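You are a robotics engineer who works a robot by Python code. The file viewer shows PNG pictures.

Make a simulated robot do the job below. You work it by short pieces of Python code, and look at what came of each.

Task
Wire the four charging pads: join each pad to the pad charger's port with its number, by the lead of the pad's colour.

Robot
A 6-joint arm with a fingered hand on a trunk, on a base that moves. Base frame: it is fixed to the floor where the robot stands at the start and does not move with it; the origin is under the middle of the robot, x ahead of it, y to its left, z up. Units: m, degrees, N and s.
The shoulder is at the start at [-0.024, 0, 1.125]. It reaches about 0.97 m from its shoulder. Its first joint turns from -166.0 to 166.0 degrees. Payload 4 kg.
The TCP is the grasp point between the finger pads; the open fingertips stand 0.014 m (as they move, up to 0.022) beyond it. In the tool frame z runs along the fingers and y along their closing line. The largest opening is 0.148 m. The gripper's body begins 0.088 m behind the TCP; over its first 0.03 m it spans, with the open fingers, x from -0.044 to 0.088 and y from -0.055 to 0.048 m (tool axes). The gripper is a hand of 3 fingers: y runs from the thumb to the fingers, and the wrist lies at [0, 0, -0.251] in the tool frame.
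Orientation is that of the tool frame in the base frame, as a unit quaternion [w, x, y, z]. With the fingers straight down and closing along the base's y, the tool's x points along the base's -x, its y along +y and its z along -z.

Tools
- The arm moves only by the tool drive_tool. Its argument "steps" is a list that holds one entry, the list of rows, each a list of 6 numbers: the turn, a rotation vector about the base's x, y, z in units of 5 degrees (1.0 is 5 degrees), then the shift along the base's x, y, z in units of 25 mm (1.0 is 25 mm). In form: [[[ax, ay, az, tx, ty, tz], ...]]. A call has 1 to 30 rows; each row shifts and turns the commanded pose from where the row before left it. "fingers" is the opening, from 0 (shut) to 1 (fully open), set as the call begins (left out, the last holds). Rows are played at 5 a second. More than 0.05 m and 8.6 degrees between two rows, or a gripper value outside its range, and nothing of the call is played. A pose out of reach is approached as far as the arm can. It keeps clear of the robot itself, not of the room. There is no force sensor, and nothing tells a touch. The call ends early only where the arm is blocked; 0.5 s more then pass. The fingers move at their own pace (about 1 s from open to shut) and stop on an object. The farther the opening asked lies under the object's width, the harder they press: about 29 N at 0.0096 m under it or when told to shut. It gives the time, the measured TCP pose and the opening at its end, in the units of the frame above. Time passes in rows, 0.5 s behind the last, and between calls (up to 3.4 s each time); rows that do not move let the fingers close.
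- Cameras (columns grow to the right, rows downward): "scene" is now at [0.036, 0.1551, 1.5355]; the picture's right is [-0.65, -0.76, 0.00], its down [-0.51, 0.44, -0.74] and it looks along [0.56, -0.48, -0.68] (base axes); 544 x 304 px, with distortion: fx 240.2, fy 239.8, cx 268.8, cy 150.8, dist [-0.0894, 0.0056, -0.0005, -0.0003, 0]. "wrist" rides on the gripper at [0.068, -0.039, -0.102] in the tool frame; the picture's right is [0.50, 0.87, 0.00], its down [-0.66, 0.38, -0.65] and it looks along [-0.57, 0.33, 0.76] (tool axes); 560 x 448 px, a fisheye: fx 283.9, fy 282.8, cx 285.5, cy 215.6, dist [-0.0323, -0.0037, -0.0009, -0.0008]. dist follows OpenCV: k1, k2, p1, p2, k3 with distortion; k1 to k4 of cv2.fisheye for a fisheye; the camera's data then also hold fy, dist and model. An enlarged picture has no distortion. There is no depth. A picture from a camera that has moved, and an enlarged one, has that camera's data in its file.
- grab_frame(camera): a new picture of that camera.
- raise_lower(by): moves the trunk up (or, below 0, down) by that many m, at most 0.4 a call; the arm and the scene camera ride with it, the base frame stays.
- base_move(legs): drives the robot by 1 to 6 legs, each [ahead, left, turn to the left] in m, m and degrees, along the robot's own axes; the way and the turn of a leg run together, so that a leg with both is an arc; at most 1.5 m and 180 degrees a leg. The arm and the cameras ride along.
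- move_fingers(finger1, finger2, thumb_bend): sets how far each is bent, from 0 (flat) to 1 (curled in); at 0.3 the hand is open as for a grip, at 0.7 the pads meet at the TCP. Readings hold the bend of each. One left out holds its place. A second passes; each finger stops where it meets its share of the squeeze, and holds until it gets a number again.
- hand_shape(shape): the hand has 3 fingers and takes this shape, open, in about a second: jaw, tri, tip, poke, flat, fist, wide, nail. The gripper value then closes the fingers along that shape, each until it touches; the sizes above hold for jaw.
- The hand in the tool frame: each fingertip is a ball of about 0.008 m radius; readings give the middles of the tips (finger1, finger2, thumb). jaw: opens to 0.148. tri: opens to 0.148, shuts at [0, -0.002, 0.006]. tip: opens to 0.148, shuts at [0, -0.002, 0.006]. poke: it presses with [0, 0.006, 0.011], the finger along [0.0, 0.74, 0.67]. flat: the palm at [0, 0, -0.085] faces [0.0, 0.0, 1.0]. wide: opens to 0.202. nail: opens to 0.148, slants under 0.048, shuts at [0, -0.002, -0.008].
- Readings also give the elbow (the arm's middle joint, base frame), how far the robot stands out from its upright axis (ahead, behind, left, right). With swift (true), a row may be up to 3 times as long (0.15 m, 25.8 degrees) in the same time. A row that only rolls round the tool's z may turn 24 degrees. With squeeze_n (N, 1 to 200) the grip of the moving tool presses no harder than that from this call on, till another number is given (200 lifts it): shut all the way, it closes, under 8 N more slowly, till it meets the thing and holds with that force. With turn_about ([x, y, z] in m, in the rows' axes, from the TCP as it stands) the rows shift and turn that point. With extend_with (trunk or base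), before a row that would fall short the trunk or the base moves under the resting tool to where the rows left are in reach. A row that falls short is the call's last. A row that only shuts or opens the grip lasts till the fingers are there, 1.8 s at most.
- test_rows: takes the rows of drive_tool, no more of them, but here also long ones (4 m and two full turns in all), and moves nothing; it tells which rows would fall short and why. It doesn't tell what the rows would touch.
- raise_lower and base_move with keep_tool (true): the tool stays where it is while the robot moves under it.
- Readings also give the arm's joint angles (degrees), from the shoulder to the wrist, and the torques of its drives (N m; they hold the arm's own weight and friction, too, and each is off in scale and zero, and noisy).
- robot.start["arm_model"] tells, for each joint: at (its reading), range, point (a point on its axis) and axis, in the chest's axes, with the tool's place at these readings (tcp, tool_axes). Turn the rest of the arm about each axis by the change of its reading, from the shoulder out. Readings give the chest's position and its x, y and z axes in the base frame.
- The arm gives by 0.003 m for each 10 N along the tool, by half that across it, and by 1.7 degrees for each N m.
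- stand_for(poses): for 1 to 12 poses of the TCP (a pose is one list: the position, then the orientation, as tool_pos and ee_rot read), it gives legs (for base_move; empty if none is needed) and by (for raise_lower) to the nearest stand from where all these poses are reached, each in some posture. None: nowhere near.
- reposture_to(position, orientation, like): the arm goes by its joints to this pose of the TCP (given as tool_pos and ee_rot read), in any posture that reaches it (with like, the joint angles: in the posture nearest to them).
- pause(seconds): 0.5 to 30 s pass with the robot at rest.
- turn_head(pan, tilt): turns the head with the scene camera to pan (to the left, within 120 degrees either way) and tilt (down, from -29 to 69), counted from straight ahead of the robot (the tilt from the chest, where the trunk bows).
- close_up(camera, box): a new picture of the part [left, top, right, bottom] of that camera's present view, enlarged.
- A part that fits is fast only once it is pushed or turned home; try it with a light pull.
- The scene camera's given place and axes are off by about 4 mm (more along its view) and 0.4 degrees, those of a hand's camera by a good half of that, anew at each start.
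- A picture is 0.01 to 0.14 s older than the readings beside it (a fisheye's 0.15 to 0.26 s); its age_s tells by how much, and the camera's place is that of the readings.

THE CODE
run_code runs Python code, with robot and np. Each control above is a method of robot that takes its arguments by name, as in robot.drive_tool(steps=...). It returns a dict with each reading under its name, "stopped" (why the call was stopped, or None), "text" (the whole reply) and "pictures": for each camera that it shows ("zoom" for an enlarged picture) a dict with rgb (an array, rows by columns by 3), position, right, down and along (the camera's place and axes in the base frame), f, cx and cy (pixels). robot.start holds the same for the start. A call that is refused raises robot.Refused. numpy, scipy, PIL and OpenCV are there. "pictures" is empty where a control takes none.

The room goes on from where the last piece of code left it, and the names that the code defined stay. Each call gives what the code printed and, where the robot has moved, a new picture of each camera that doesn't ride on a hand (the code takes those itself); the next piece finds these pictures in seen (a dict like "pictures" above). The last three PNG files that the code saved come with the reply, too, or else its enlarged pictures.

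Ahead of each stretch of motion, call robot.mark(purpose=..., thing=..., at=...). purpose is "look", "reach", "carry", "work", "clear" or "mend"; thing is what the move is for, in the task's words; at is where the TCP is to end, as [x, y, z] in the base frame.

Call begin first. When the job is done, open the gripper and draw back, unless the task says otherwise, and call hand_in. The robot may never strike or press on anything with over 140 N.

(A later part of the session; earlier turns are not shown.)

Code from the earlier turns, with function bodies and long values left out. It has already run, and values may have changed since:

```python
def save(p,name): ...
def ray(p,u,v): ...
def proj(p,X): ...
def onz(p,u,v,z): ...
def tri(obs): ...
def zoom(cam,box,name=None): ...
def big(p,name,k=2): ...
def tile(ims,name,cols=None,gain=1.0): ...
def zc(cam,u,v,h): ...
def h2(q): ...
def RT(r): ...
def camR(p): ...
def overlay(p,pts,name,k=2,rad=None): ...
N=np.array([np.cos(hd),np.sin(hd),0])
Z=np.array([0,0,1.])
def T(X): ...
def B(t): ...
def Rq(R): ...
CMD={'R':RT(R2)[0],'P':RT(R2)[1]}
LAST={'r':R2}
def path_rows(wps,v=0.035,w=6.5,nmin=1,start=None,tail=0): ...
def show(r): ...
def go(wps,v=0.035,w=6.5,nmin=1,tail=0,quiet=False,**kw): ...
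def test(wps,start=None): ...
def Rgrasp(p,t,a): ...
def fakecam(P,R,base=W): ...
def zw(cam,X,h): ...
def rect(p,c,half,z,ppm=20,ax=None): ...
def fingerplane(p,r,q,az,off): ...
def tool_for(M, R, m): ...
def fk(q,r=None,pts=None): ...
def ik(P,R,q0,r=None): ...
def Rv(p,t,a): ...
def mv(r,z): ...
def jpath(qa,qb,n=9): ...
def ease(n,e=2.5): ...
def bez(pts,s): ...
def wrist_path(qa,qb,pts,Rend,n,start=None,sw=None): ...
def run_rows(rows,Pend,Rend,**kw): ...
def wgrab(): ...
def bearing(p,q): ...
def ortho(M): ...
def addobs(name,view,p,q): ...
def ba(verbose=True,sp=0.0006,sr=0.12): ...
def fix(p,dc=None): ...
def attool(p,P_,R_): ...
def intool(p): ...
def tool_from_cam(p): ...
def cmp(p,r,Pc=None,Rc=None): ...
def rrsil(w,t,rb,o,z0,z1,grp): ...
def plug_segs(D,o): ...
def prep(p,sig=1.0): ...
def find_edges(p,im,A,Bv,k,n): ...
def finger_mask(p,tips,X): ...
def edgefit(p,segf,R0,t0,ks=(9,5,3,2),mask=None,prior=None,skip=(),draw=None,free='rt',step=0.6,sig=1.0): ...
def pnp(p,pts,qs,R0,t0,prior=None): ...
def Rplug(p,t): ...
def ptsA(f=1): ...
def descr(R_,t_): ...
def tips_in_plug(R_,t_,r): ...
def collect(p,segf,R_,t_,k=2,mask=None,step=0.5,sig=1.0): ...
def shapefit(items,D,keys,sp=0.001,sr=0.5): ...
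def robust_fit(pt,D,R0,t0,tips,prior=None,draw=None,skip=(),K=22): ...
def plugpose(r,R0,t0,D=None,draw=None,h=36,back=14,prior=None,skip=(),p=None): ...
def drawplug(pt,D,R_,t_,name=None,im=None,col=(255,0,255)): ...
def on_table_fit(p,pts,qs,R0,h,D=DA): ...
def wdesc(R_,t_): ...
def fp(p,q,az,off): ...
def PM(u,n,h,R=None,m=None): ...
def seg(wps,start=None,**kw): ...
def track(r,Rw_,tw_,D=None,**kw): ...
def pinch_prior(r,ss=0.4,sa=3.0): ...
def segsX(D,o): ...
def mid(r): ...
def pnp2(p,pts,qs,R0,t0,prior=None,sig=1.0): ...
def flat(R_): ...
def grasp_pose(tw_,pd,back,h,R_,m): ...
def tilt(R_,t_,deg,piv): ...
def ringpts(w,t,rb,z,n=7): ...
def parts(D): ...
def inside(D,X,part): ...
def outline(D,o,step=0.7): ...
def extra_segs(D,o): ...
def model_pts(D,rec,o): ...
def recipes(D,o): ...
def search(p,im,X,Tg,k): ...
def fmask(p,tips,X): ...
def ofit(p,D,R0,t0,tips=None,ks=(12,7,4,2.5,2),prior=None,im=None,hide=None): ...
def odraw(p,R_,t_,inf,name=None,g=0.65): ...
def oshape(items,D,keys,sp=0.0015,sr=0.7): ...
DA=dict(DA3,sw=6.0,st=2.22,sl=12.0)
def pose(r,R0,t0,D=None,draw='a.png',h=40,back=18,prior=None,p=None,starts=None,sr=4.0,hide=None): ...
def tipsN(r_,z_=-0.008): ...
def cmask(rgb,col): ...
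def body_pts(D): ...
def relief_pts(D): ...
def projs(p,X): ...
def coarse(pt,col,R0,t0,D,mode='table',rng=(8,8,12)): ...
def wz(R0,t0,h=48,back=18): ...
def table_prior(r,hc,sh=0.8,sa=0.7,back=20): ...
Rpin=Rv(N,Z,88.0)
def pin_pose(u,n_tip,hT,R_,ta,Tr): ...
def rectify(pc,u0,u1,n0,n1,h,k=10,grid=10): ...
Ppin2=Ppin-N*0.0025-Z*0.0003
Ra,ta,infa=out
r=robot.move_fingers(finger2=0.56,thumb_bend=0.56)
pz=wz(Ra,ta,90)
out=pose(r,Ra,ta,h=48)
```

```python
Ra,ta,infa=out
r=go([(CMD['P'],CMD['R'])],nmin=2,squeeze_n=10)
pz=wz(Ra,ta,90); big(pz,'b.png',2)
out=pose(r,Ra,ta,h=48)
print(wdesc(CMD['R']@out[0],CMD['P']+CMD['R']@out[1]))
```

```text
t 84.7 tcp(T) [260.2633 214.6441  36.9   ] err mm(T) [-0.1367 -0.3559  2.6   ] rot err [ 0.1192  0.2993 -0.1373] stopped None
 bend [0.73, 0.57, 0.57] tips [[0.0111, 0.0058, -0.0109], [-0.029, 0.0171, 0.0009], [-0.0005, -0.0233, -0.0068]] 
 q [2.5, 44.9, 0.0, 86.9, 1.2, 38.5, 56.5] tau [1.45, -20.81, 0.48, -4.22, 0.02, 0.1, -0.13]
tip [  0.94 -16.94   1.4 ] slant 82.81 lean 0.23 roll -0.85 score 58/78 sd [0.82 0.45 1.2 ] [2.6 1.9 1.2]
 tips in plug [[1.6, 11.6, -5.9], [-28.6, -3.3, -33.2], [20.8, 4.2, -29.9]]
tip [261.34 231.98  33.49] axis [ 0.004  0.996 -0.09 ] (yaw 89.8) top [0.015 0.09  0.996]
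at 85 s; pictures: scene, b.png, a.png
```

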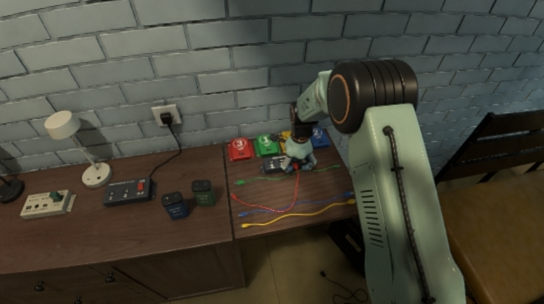

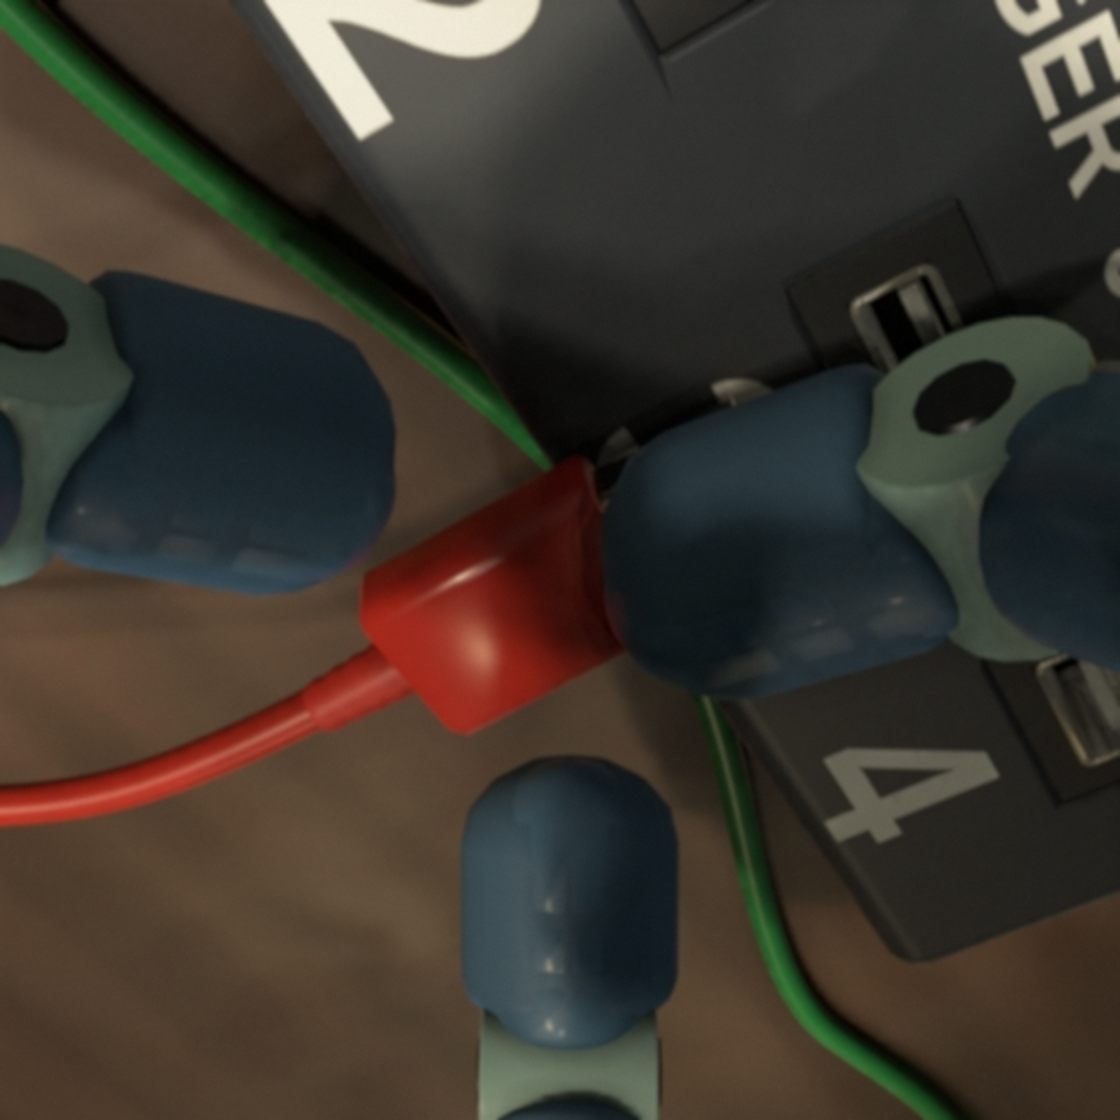

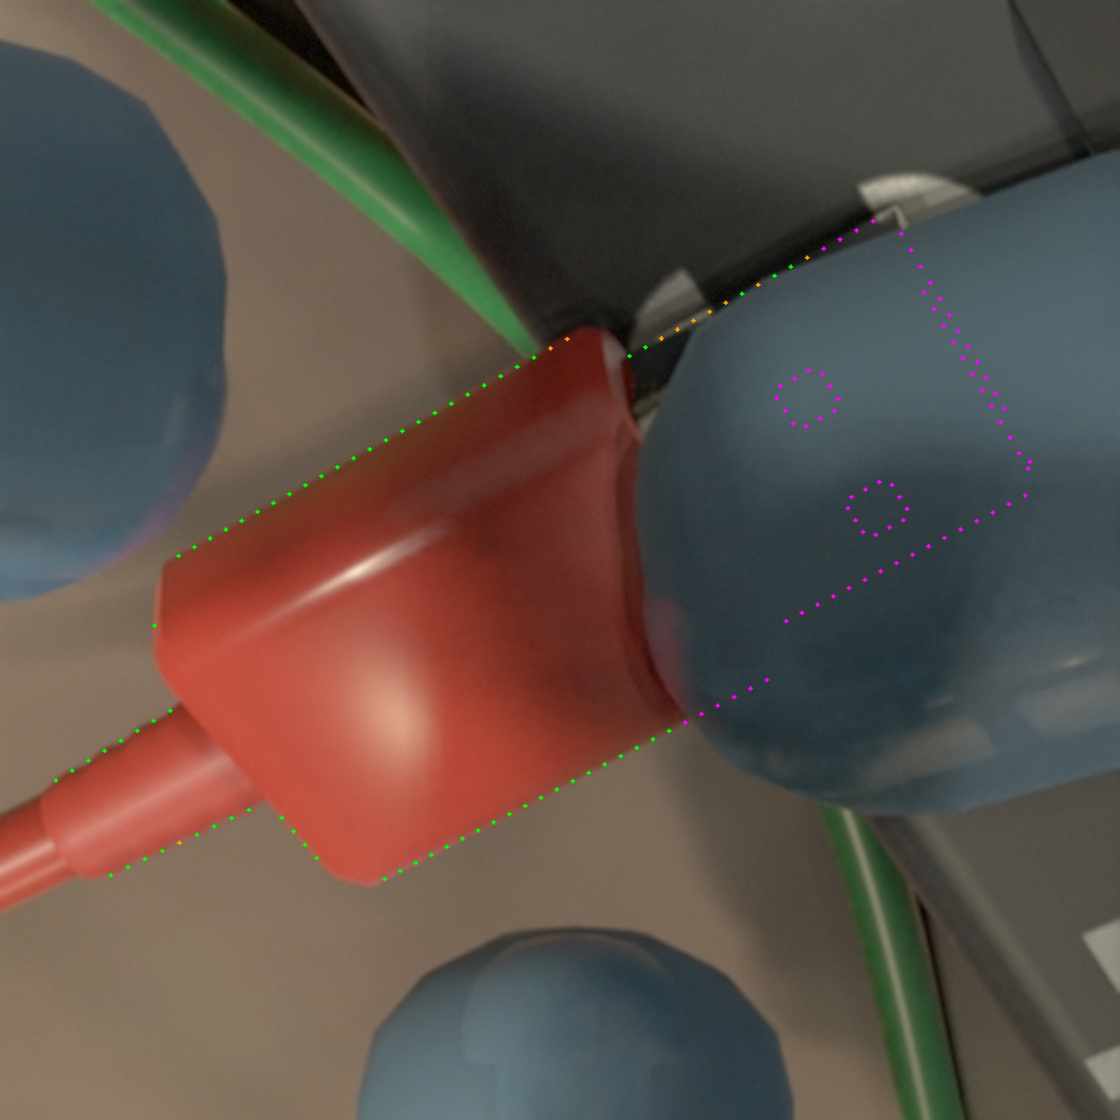

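```python
Ra,ta,infa=out
r=robot.move_fingers(finger2=0.40,thumb_bend=0.35); LAST['r']=r; show(r)
pw=wgrab(); big(pw,'b.png',2)
out=pose(r,Ra,ta,h=48)
print(wdesc(CMD['R']@out[0],CMD['P']+CMD['R']@out[1]))
```

```text
t 86.0 tcp(T) [260.2633 214.6441  36.9   ] err mm(T) [-0.1367 -0.3559  2.6   ] rot err [ 0.1192  0.2993 -0.1373] stopped None
 bend [0.73, 0.45, 0.4] tips [[0.0111, 0.0058, -0.0109], [-0.0473, 0.0273, 0.0044], [0.0002, -0.0606, 0.0044]] 
 q [2.5, 44.9, 0.0, 86.9, 1.2, 38.5, 56.5] tau [1.26, -20.77, 0.47, -4.11, 0.08, 0.08, -0.04]
tip [  1.12 -16.96   1.7 ] slant 81.90 lean 0.78 roll -1.12 score 57/78 sd [0.9  0.49 1.32] [2.6 2.1 1.3]
 tips in plug [[1.8, 11.8, -6.2], [-46.9, -8.0, -42.8], [52.9, -10.3, -47.0]]
tip [261.52 232.    33.19] axis [ 0.014  0.994 -0.106] (yaw 89.2) top [0.02  0.106 0.994]
at 86 s; pictures: scene, b.png, a.png
```

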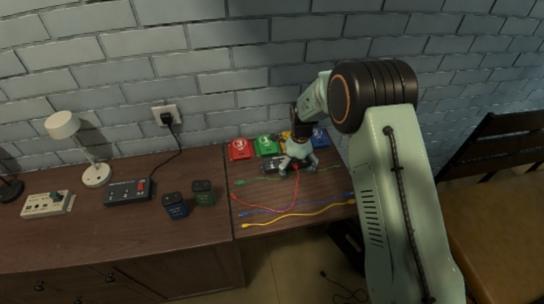

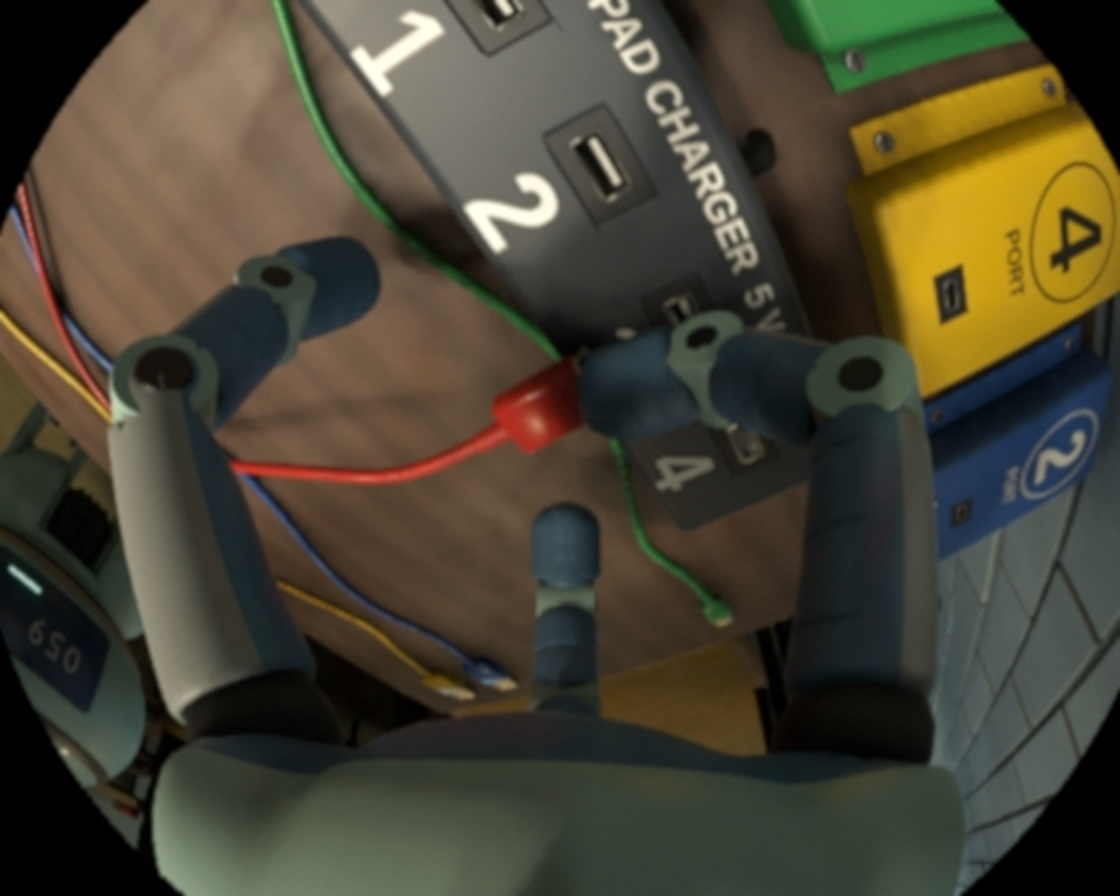

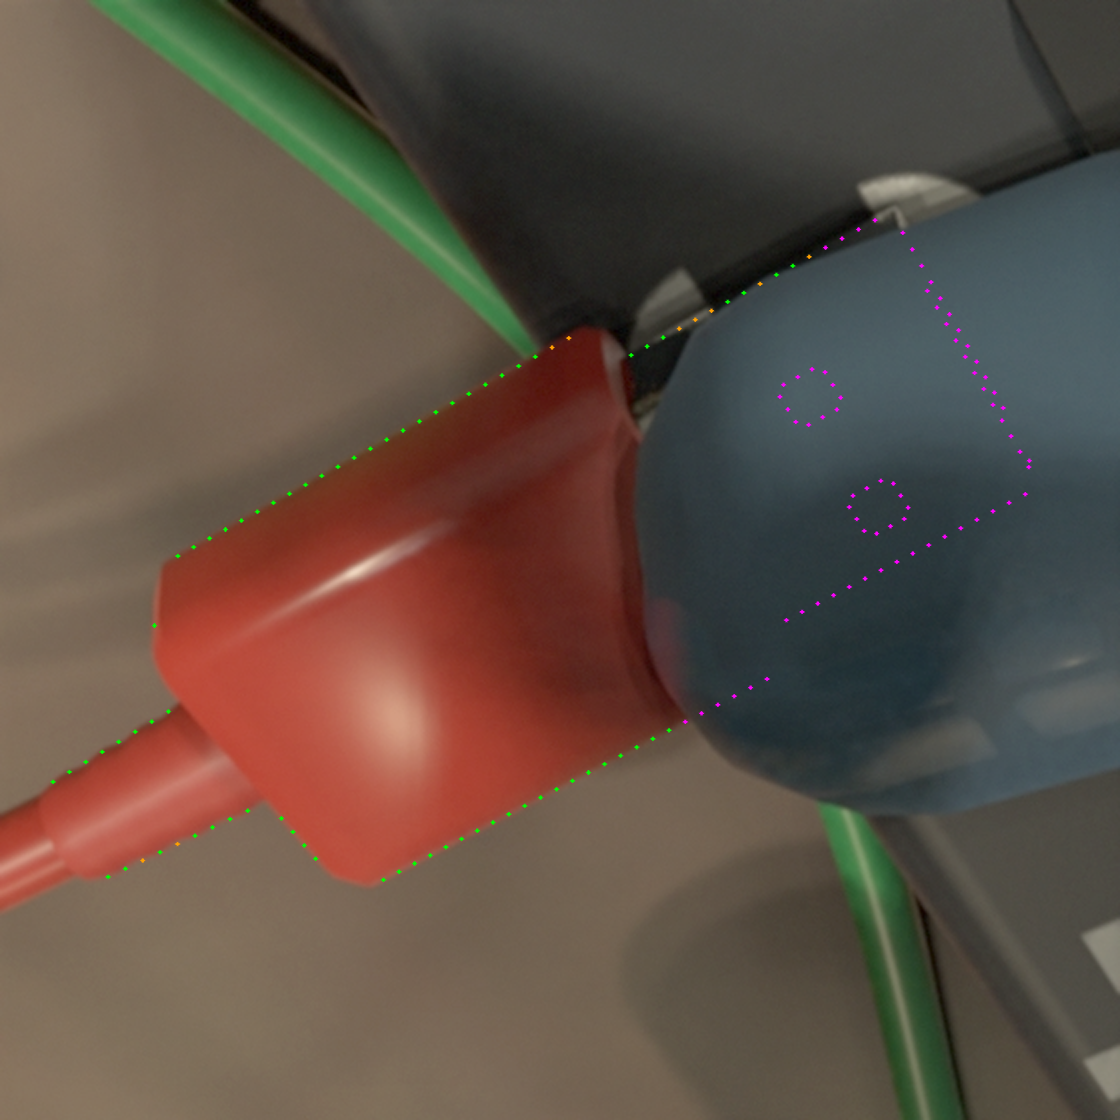

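```python
r=robot.move_fingers(finger2=0.66,thumb_bend=0.66); LAST['r']=r; show(r)
out=pose(r,Ra,ta,h=48)
```

```text
t 87.3 tcp(T) [260.2633 214.6441  36.9   ] err mm(T) [-0.1367 -0.3559  2.6   ] rot err [ 0.1192  0.2993 -0.1373] stopped None
 bend [0.73, 0.5, 0.57] tips [[0.0111, 0.0058, -0.0109], [-0.0369, 0.022, 0.0084], [0.0004, -0.0371, 0.0089]] 
 q [2.5, 44.9, 0.0, 86.9, 1.2, 38.5, 56.5] tau [1.24, -20.77, 0.23, -4.27, 0.03, 0.07, -0.12]
tip [  1.03 -17.03   1.5 ] slant 82.02 lean 0.74 roll -1.38 score 57/77 sd [0.95 0.54 1.43] [2.6 2.3 1.3]
 tips in plug [[1.8, 11.6, -6.2], [-37.2, -11.2, -36.2], [32.6, -13.0, -34.3]]
at 87 s; pictures: scene, a.png
```

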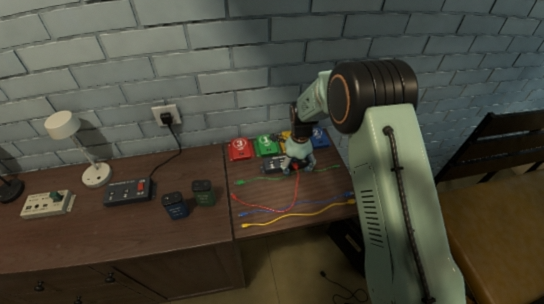

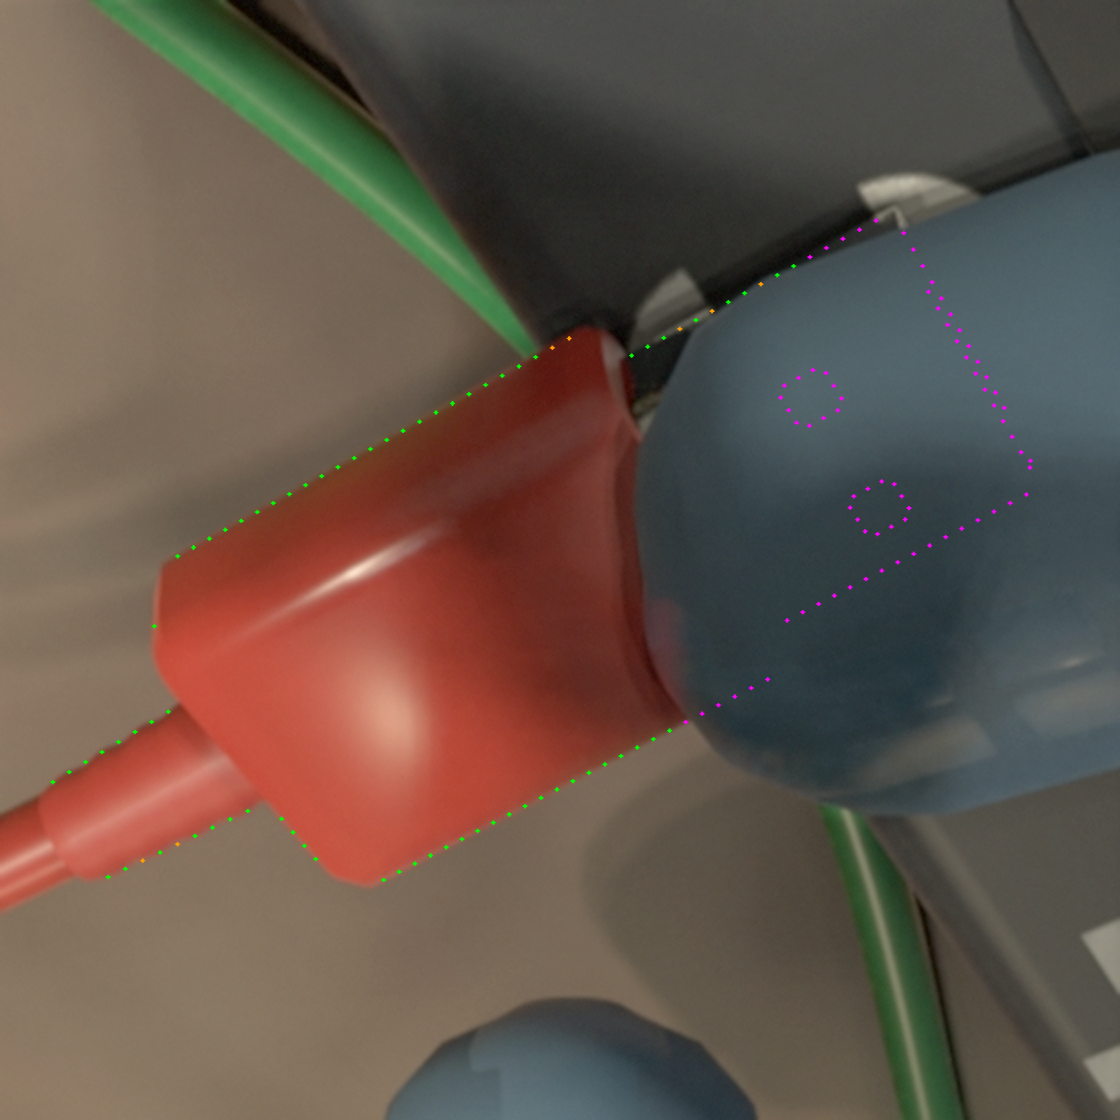

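```python
r=robot.pause(seconds=1.2); LAST['r']=r; show(r)
pz=wz(Ra,ta,90); big(pz,'b.png',2)
out=pose(r,Ra,ta,h=48)
```

```text
t 88.5 tcp(T) [260.2633 214.6441  36.9   ] err mm(T) [-0.1367 -0.3559  2.6   ] rot err [ 0.1192  0.2993 -0.1373] stopped None
 bend [0.73, 0.61, 0.66] tips [[0.0111, 0.0058, -0.0109], [-0.0205, 0.012, 0.0066], [-0.0002, -0.0156, 0.006]] 
 q [2.5, 44.9, 0.0, 86.9, 1.2, 38.5, 56.5] tau [1.37, -20.9, 0.2, -4.24, -0.04, 0.15, -0.1]
tip [  0.38 -17.27   0.42] slant 83.80 lean -0.37 roll -0.22 score 58/78 sd [0.73 0.44 1.11] [2.5 1.8 1.2]
 tips in plug [[1.0, 10.7, -5.9], [-20.1, -9.2, -28.3], [13.9, -8.3, -24.4]]
at 88 s; pictures: scene, b.png, a.png
```

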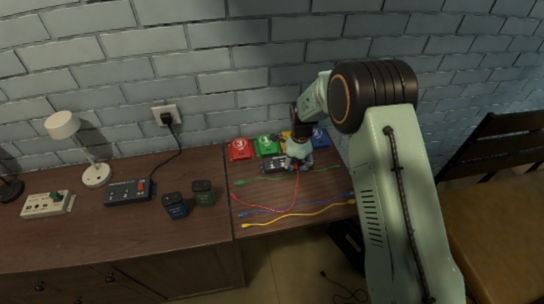

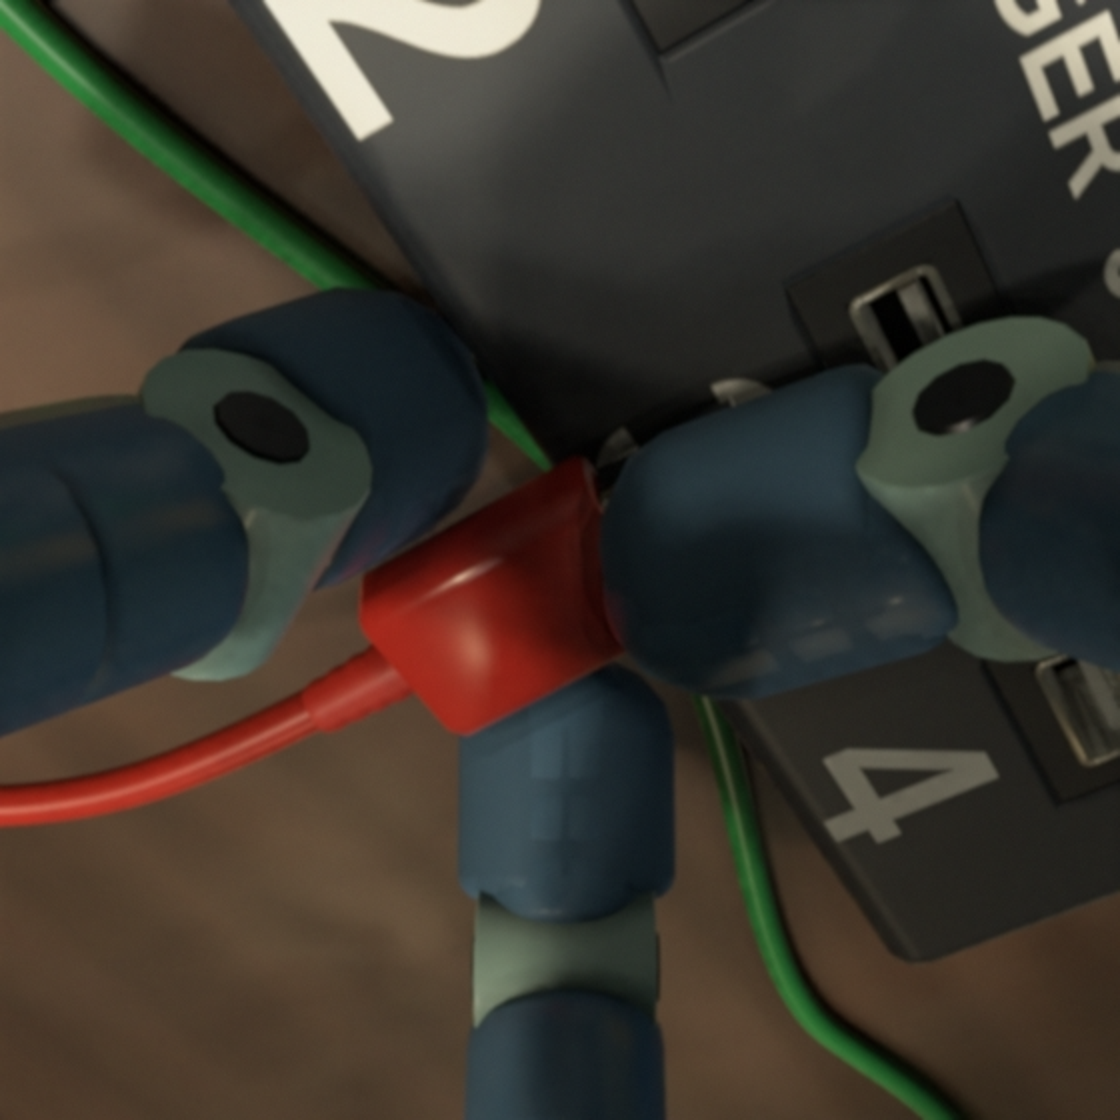

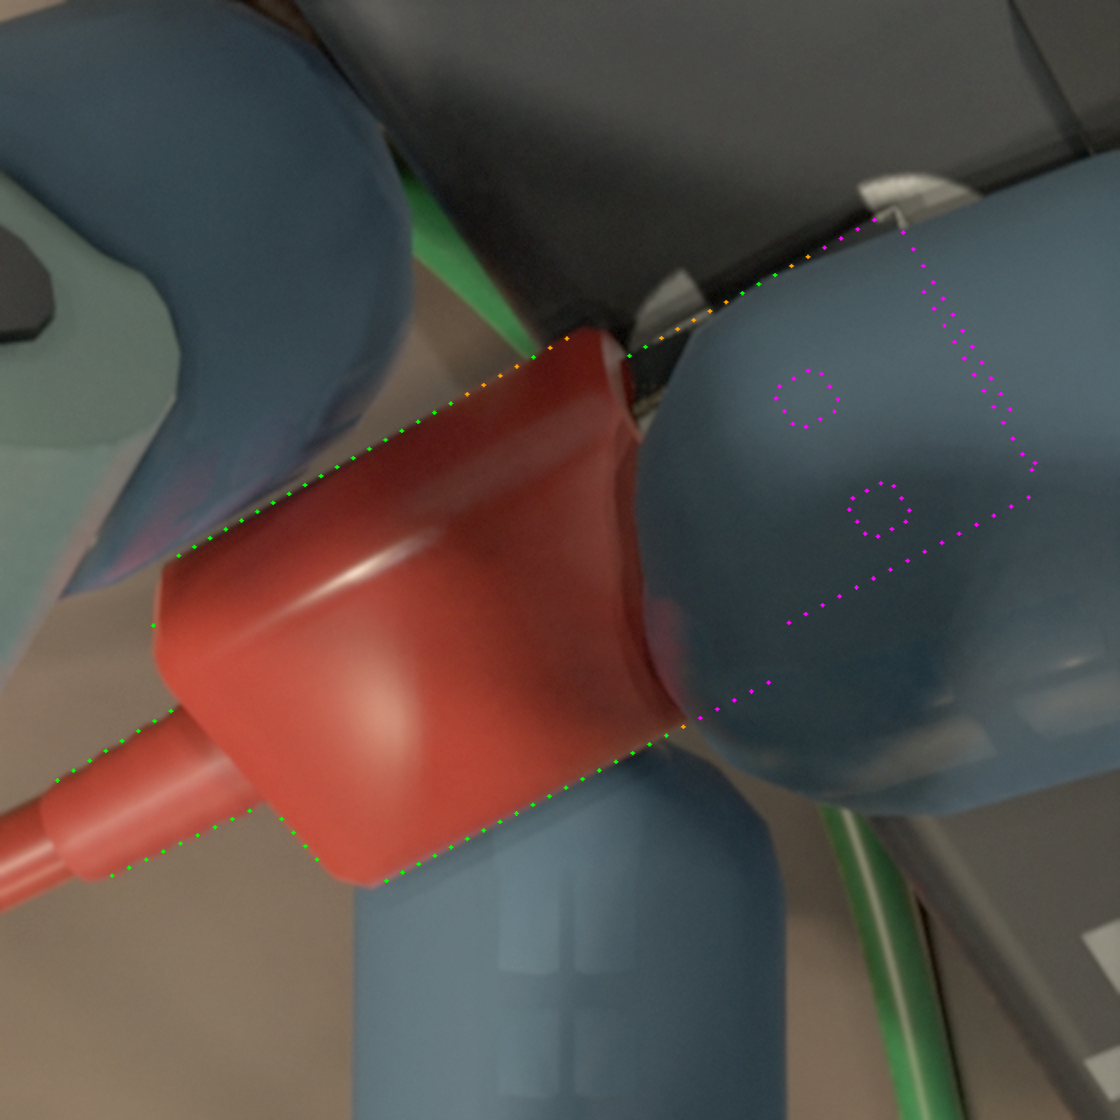

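```python
Ra,ta,infa=out
Ppin3=Ppin2-N*0.006+Z*0.0003
robot.mark(purpose='reach',thing='red lead, wide plug',at=Ppin3.tolist())
r=go([(Ppin3,Rpin)],v=0.002,nmin=3,tail=1)
tg=ta+Rpin.T@N*0.005
pz=wz(Ra,tg,90); big(pz,'b.png',2)
out=pose(r,Ra,tg,h=48)
print(wdesc(CMD['R']@out[0],CMD['P']+CMD['R']@out[1]))
```

```text
t 90.1 tcp(T) [261.5552 209.3923  35.3   ] err mm(T) [1.1552 0.3923 0.7   ] rot err [ 0.1192  0.2993 -0.1373] stopped None
 bend [0.73, 0.66, 0.66] tips [[0.0111, 0.0058, -0.0109], [-0.0147, 0.0083, 0.0058], [-0.0002, -0.0156, 0.006]] 
 q [2.6, 44.2, 0.0, 88.3, 1.2, 37.7, 56.4] tau [1.98, -22.37, 0.33, -5.41, 0.01, -0.33, -0.11]
tip [  0.15 -22.11   0.83] slant 84.20 lean -0.73 roll -2.09 score 37/75 sd [0.55 0.47 1.13] [1.6 2.  1. ]
 tips in plug [[1.2, 10.7, -10.7], [-14.3, -7.5, -30.2], [13.6, -8.7, -29.2]]
tip [260.55 231.13  34.54] axis [-0.013  0.998 -0.066] (yaw 90.7) top [0.037 0.067 0.997]
at 90 s; pictures: scene, b.png, a.png
```

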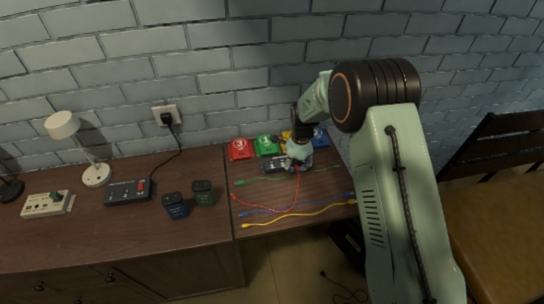

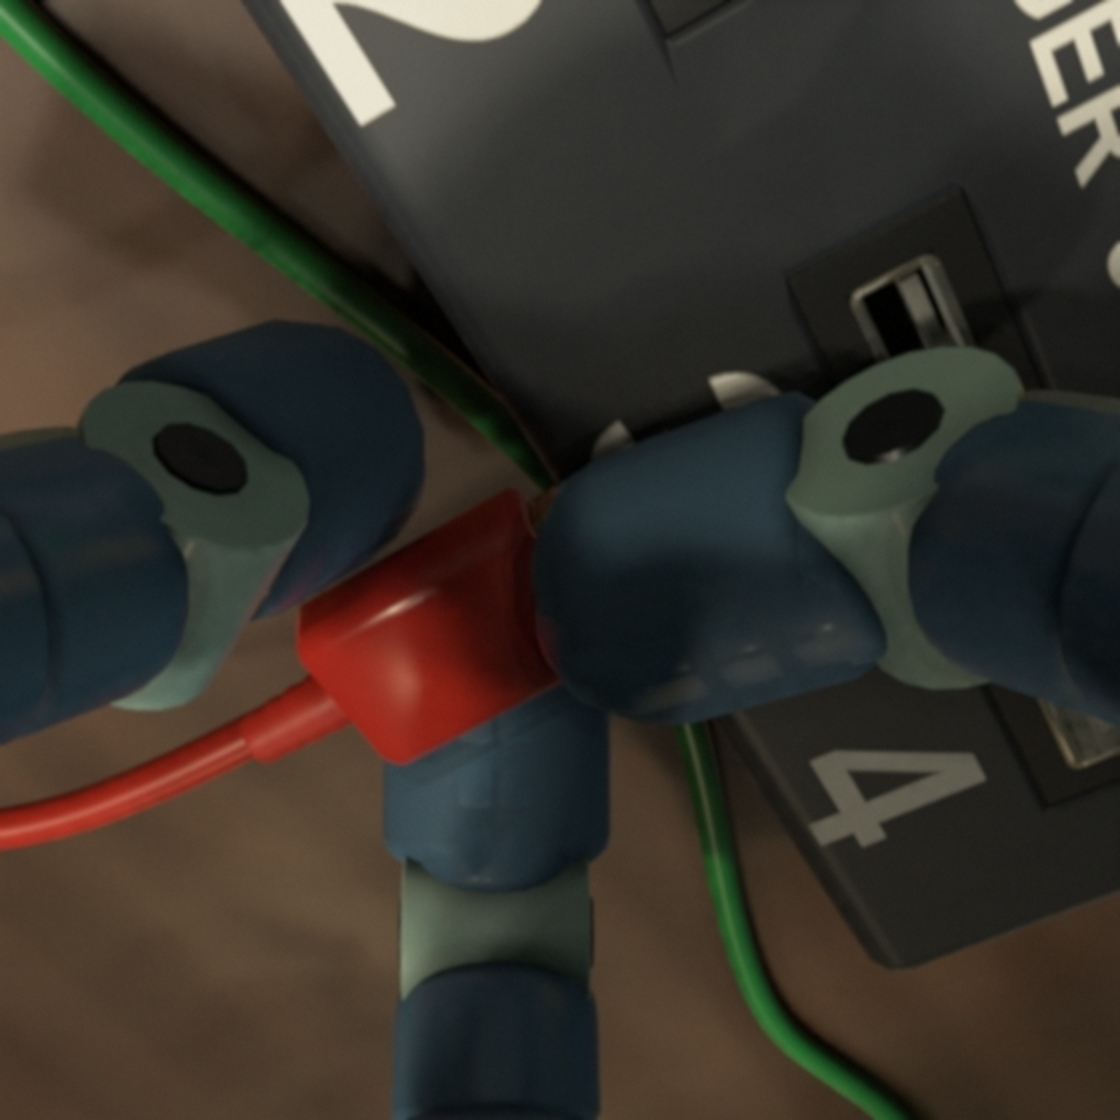

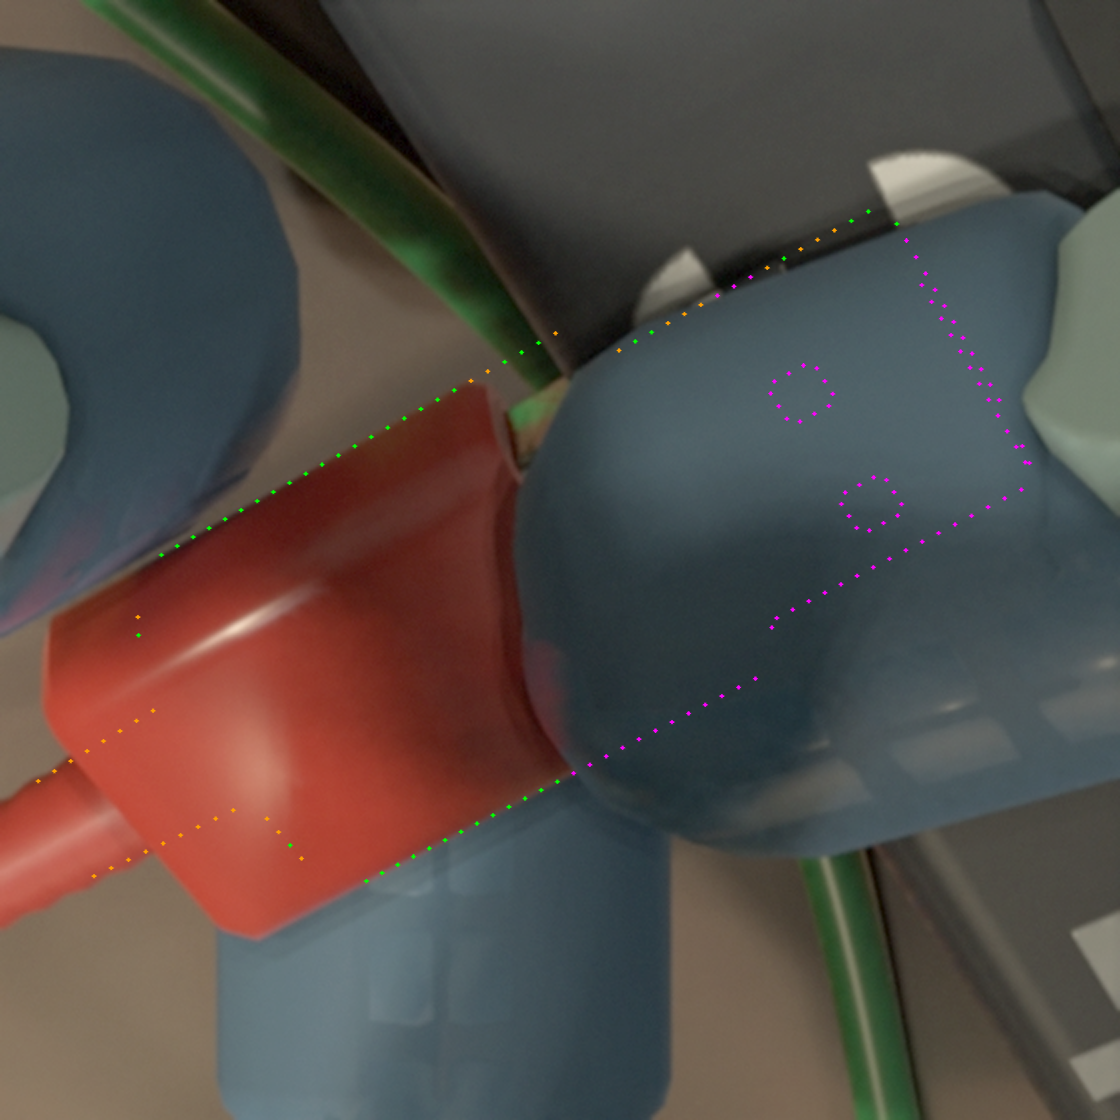

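```python
Pl=Ppin3+Z*0.020-N*0.003
robot.mark(purpose='carry',thing='red lead, wide plug',at=Pl.tolist())
r=go([(Pl,Rpin)],v=0.006,tail=1)
pz=wz(Ra,ta,90); big(pz,'b.png',2)
out=pose(r,Ra,ta,h=48)
```

```text
t 91.3 tcp(T) [260.6659 205.4605  55.1   ] err mm(T) [ 0.2659 -0.5395  0.5   ] rot err [ 0.1192  0.2993 -0.1373] stopped None
 bend [0.73, 0.66, 0.66] tips [[0.0111, 0.0058, -0.0109], [-0.0147, 0.0083, 0.0058], [-0.0002, -0.0156, 0.006]] 
 q [2.7, 41.7, 0.0, 89.5, 1.2, 39.1, 56.4] tau [1.84, -22.13, 0.7, -5.83, -0.02, -0.22, 0.0]
tip [  1.17 -16.79   2.03] slant 82.94 lean -0.27 roll 1.37 score 65/82 sd [0.7  0.47 1.17] [2.5 2.1 1.2]
 tips in plug [[1.4, 12.3, -5.8], [-13.1, -7.2, -24.8], [14.9, -6.6, -24.0]]
at 91 s; pictures: scene, b.png, a.png
```

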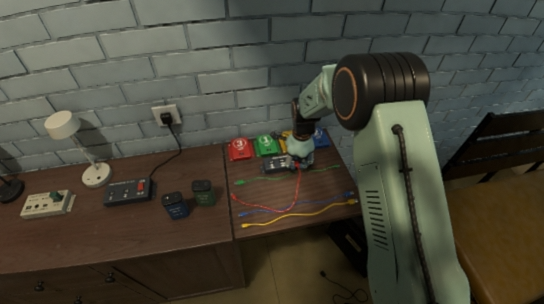

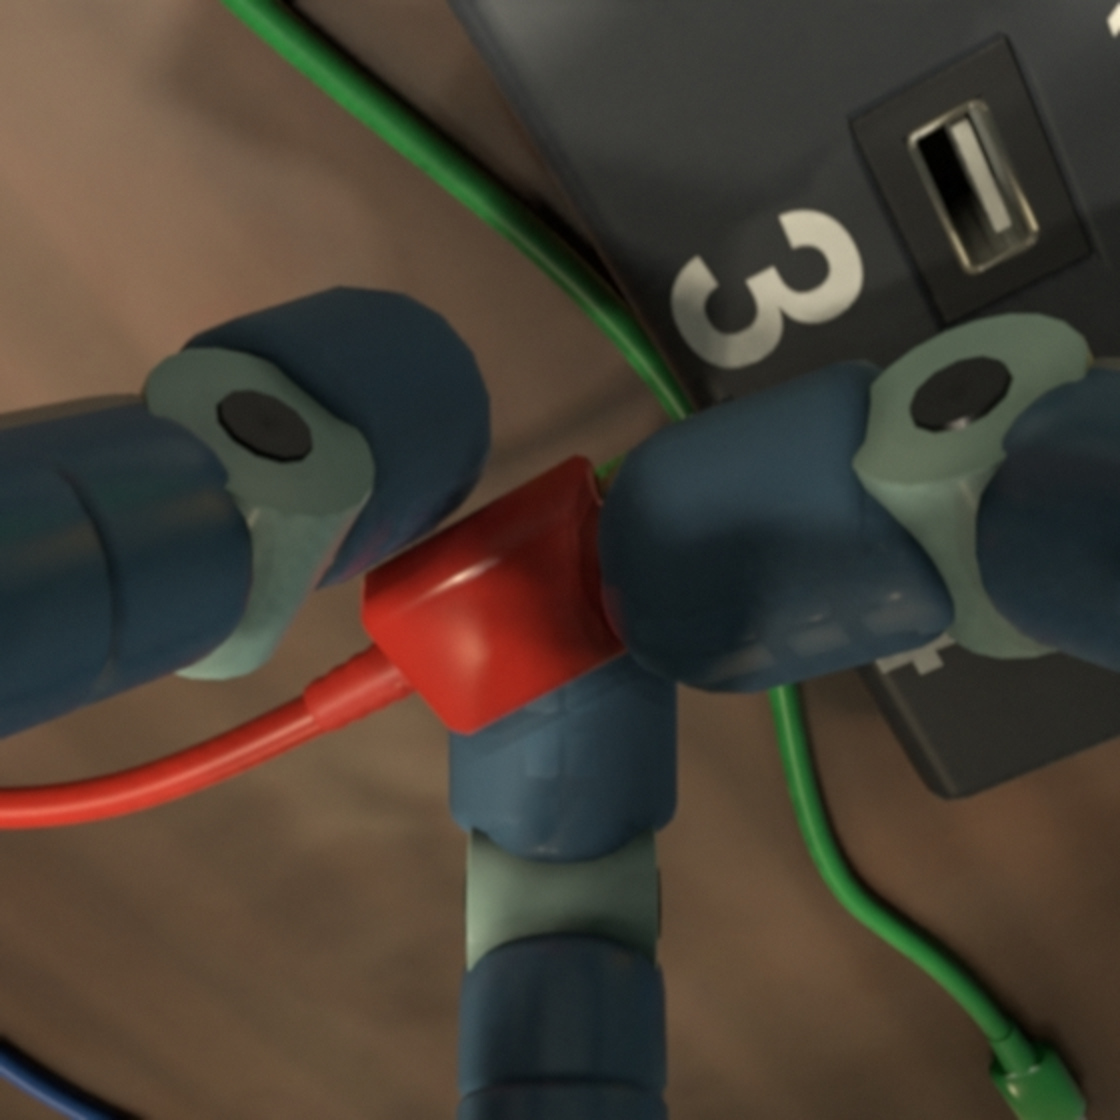

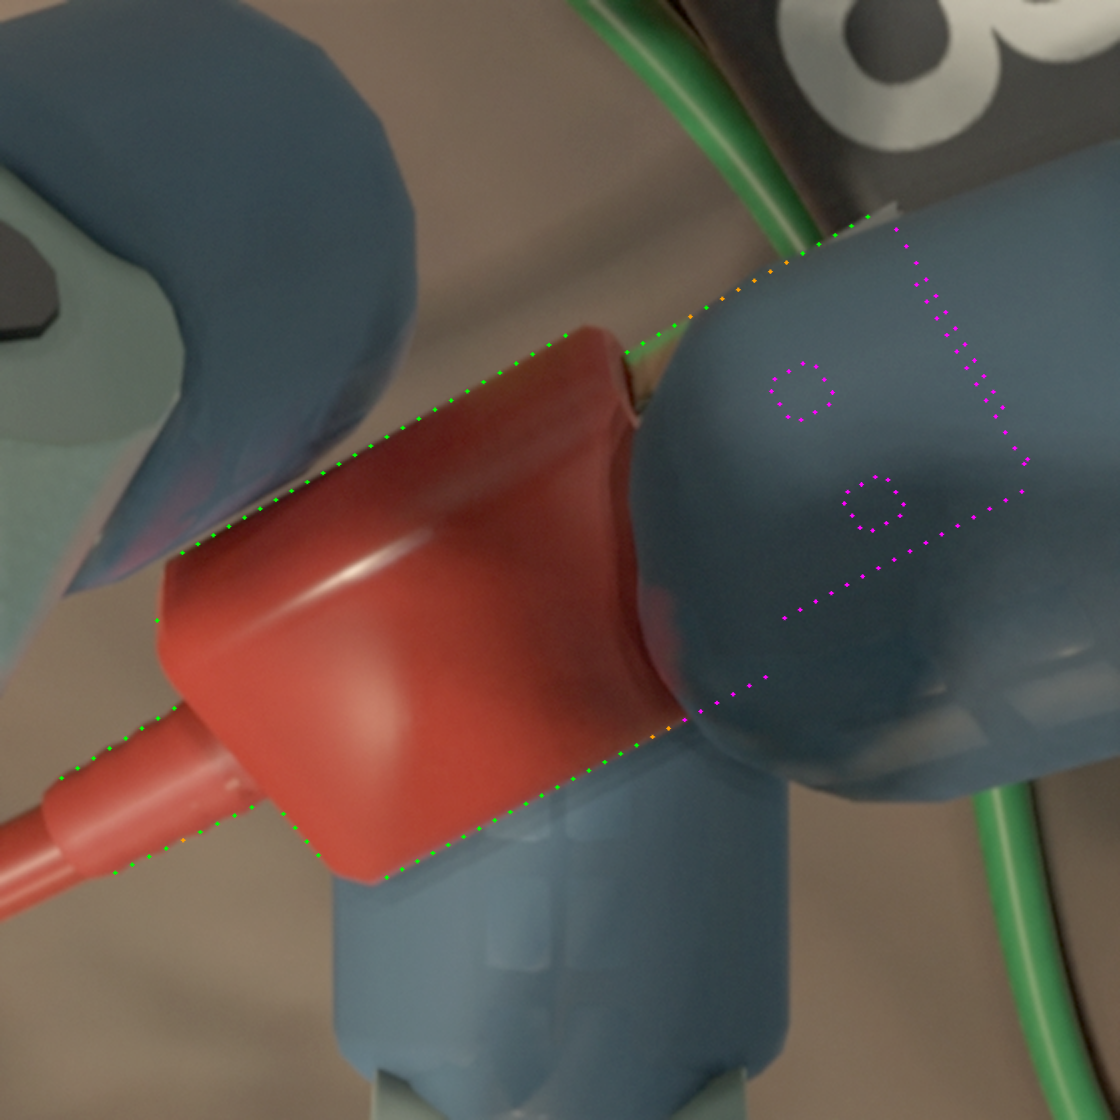

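```python
Ra,ta,infa=out
r=robot.move_fingers(finger1=0.70); LAST['r']=r; show(r)
pz=wz(Ra,ta,90); big(pz,'b.png',2)
```

```text
t 92.5 tcp(T) [260.6074 205.6518  55.    ] err mm(T) [ 0.2074 -0.3482  0.4   ] rot err [ 0.1192  0.2993 -0.1373] stopped None
 bend [0.75, 0.66, 0.66] tips [[0.0055, 0.0028, -0.0085], [-0.0114, 0.0103, 0.004], [0.0002, -0.0145, 0.0058]] 
 q [2.7, 41.8, 0.0, 89.4, 1.2, 39.1, 56.4] tau [1.15, -22.16, 0.55, -5.6, 0.02, -0.29, -0.08]
at 93 s; pictures: scene, b.png
```

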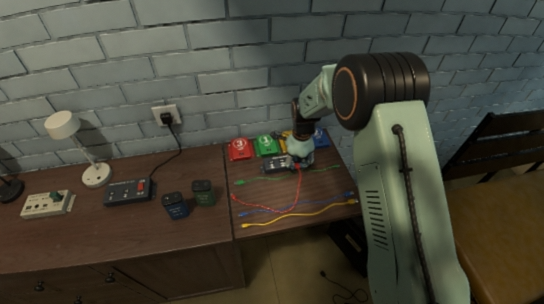

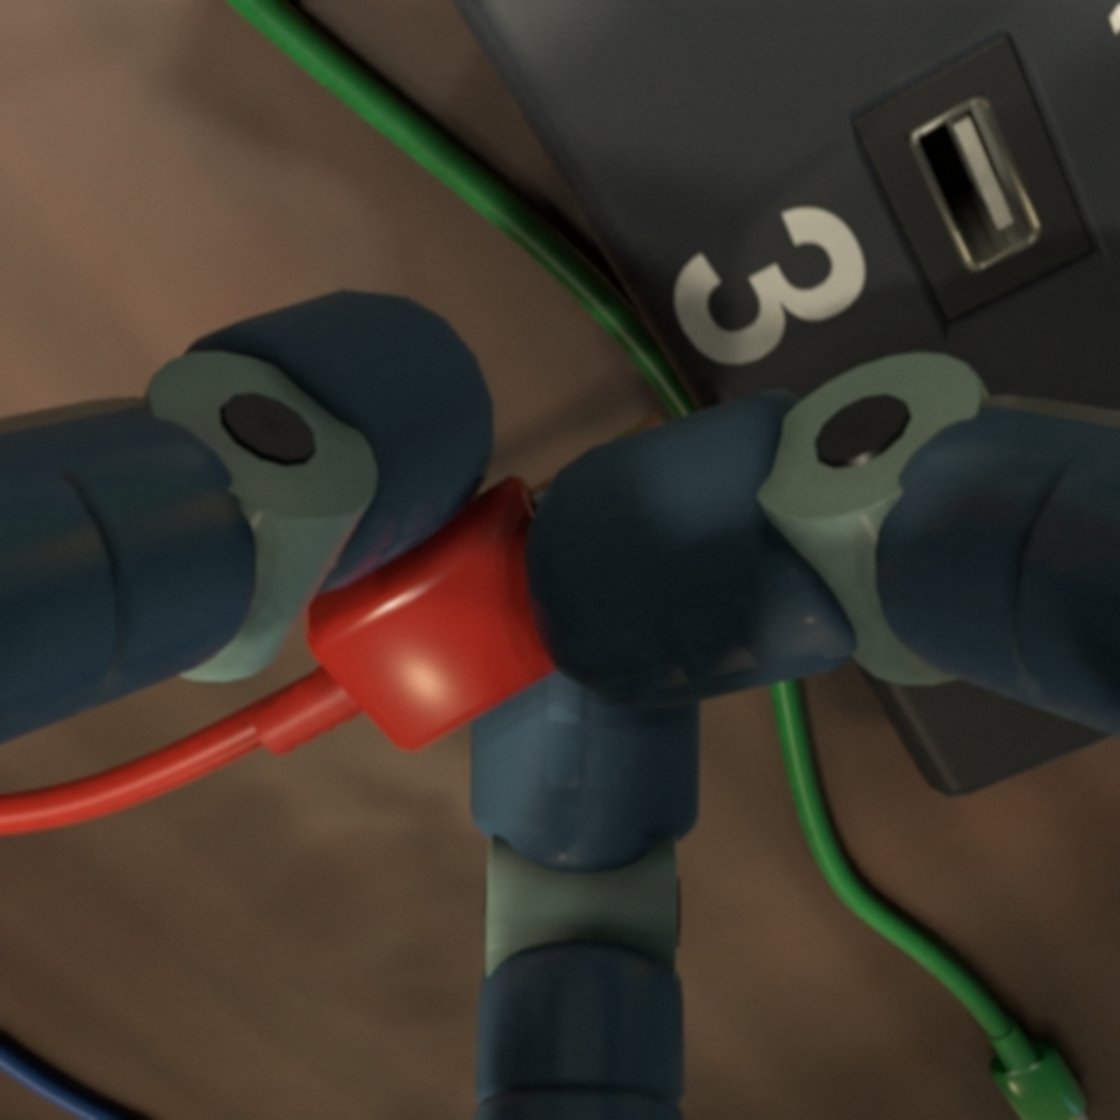

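```python
pz=wz(Ra,ta,56)
Rc_,tc_=coarse(intool(pz),'red',Ra,ta-Ra[:,2]*0.005,DA,mode='free',rng=(3,6,6,25,6))
out=pose(r,Rc_,tc_,h=56)
```

```text
coarse [-40.1 -28.4 -23.1   0.  -78.9] -415
tip [55.68 29.69 77.  ] slant 83.85 lean 23.59 roll 1.47 score 18/76 sd [2.47 0.93 3.14] [3.2 3.5 2.4]
 tips in plug [[59.6, 90.4, 1.9], [42.5, 76.4, -0.9], [66.7, 74.9, -13.7]]
at 95 s; pictures: a.png
```

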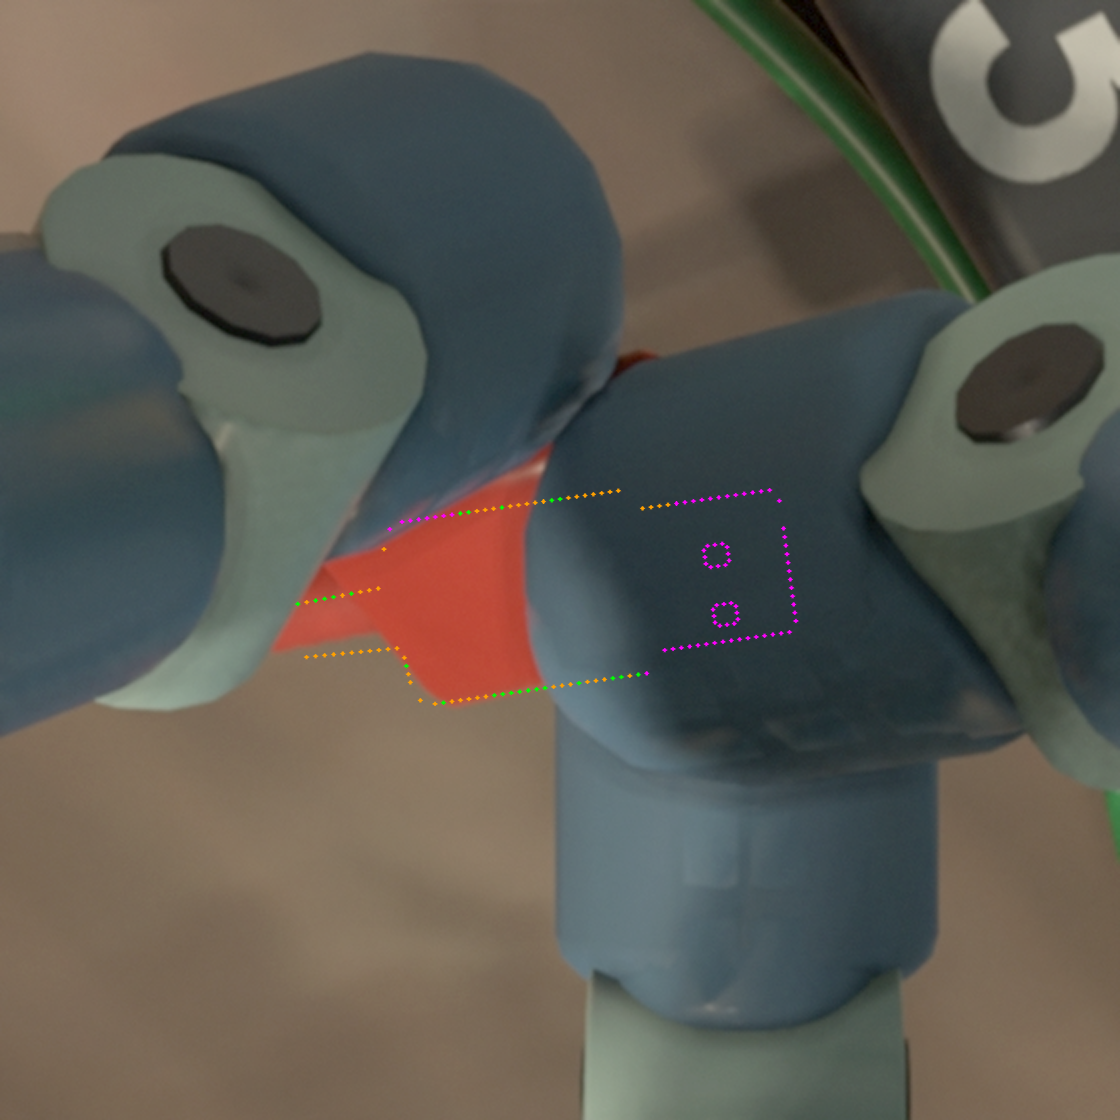

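```python
pz=wz(Ra,ta,110); big(pz,'a.png',2)
zs=zw('scene',CMD['P'],22); big(zs,'b.png',2)
print(robot.test_rows(steps=[[[0,0,0,0,0,0]]])['text'])
```

```text
every row is in reach
fingertips at the last pose, as now bent (base frame): [[0.693, -0.397, 0.86], [0.683, -0.409, 0.849], [0.691, -0.383, 0.849]]
at 95 s; pictures: scene, a.png, b.png
```

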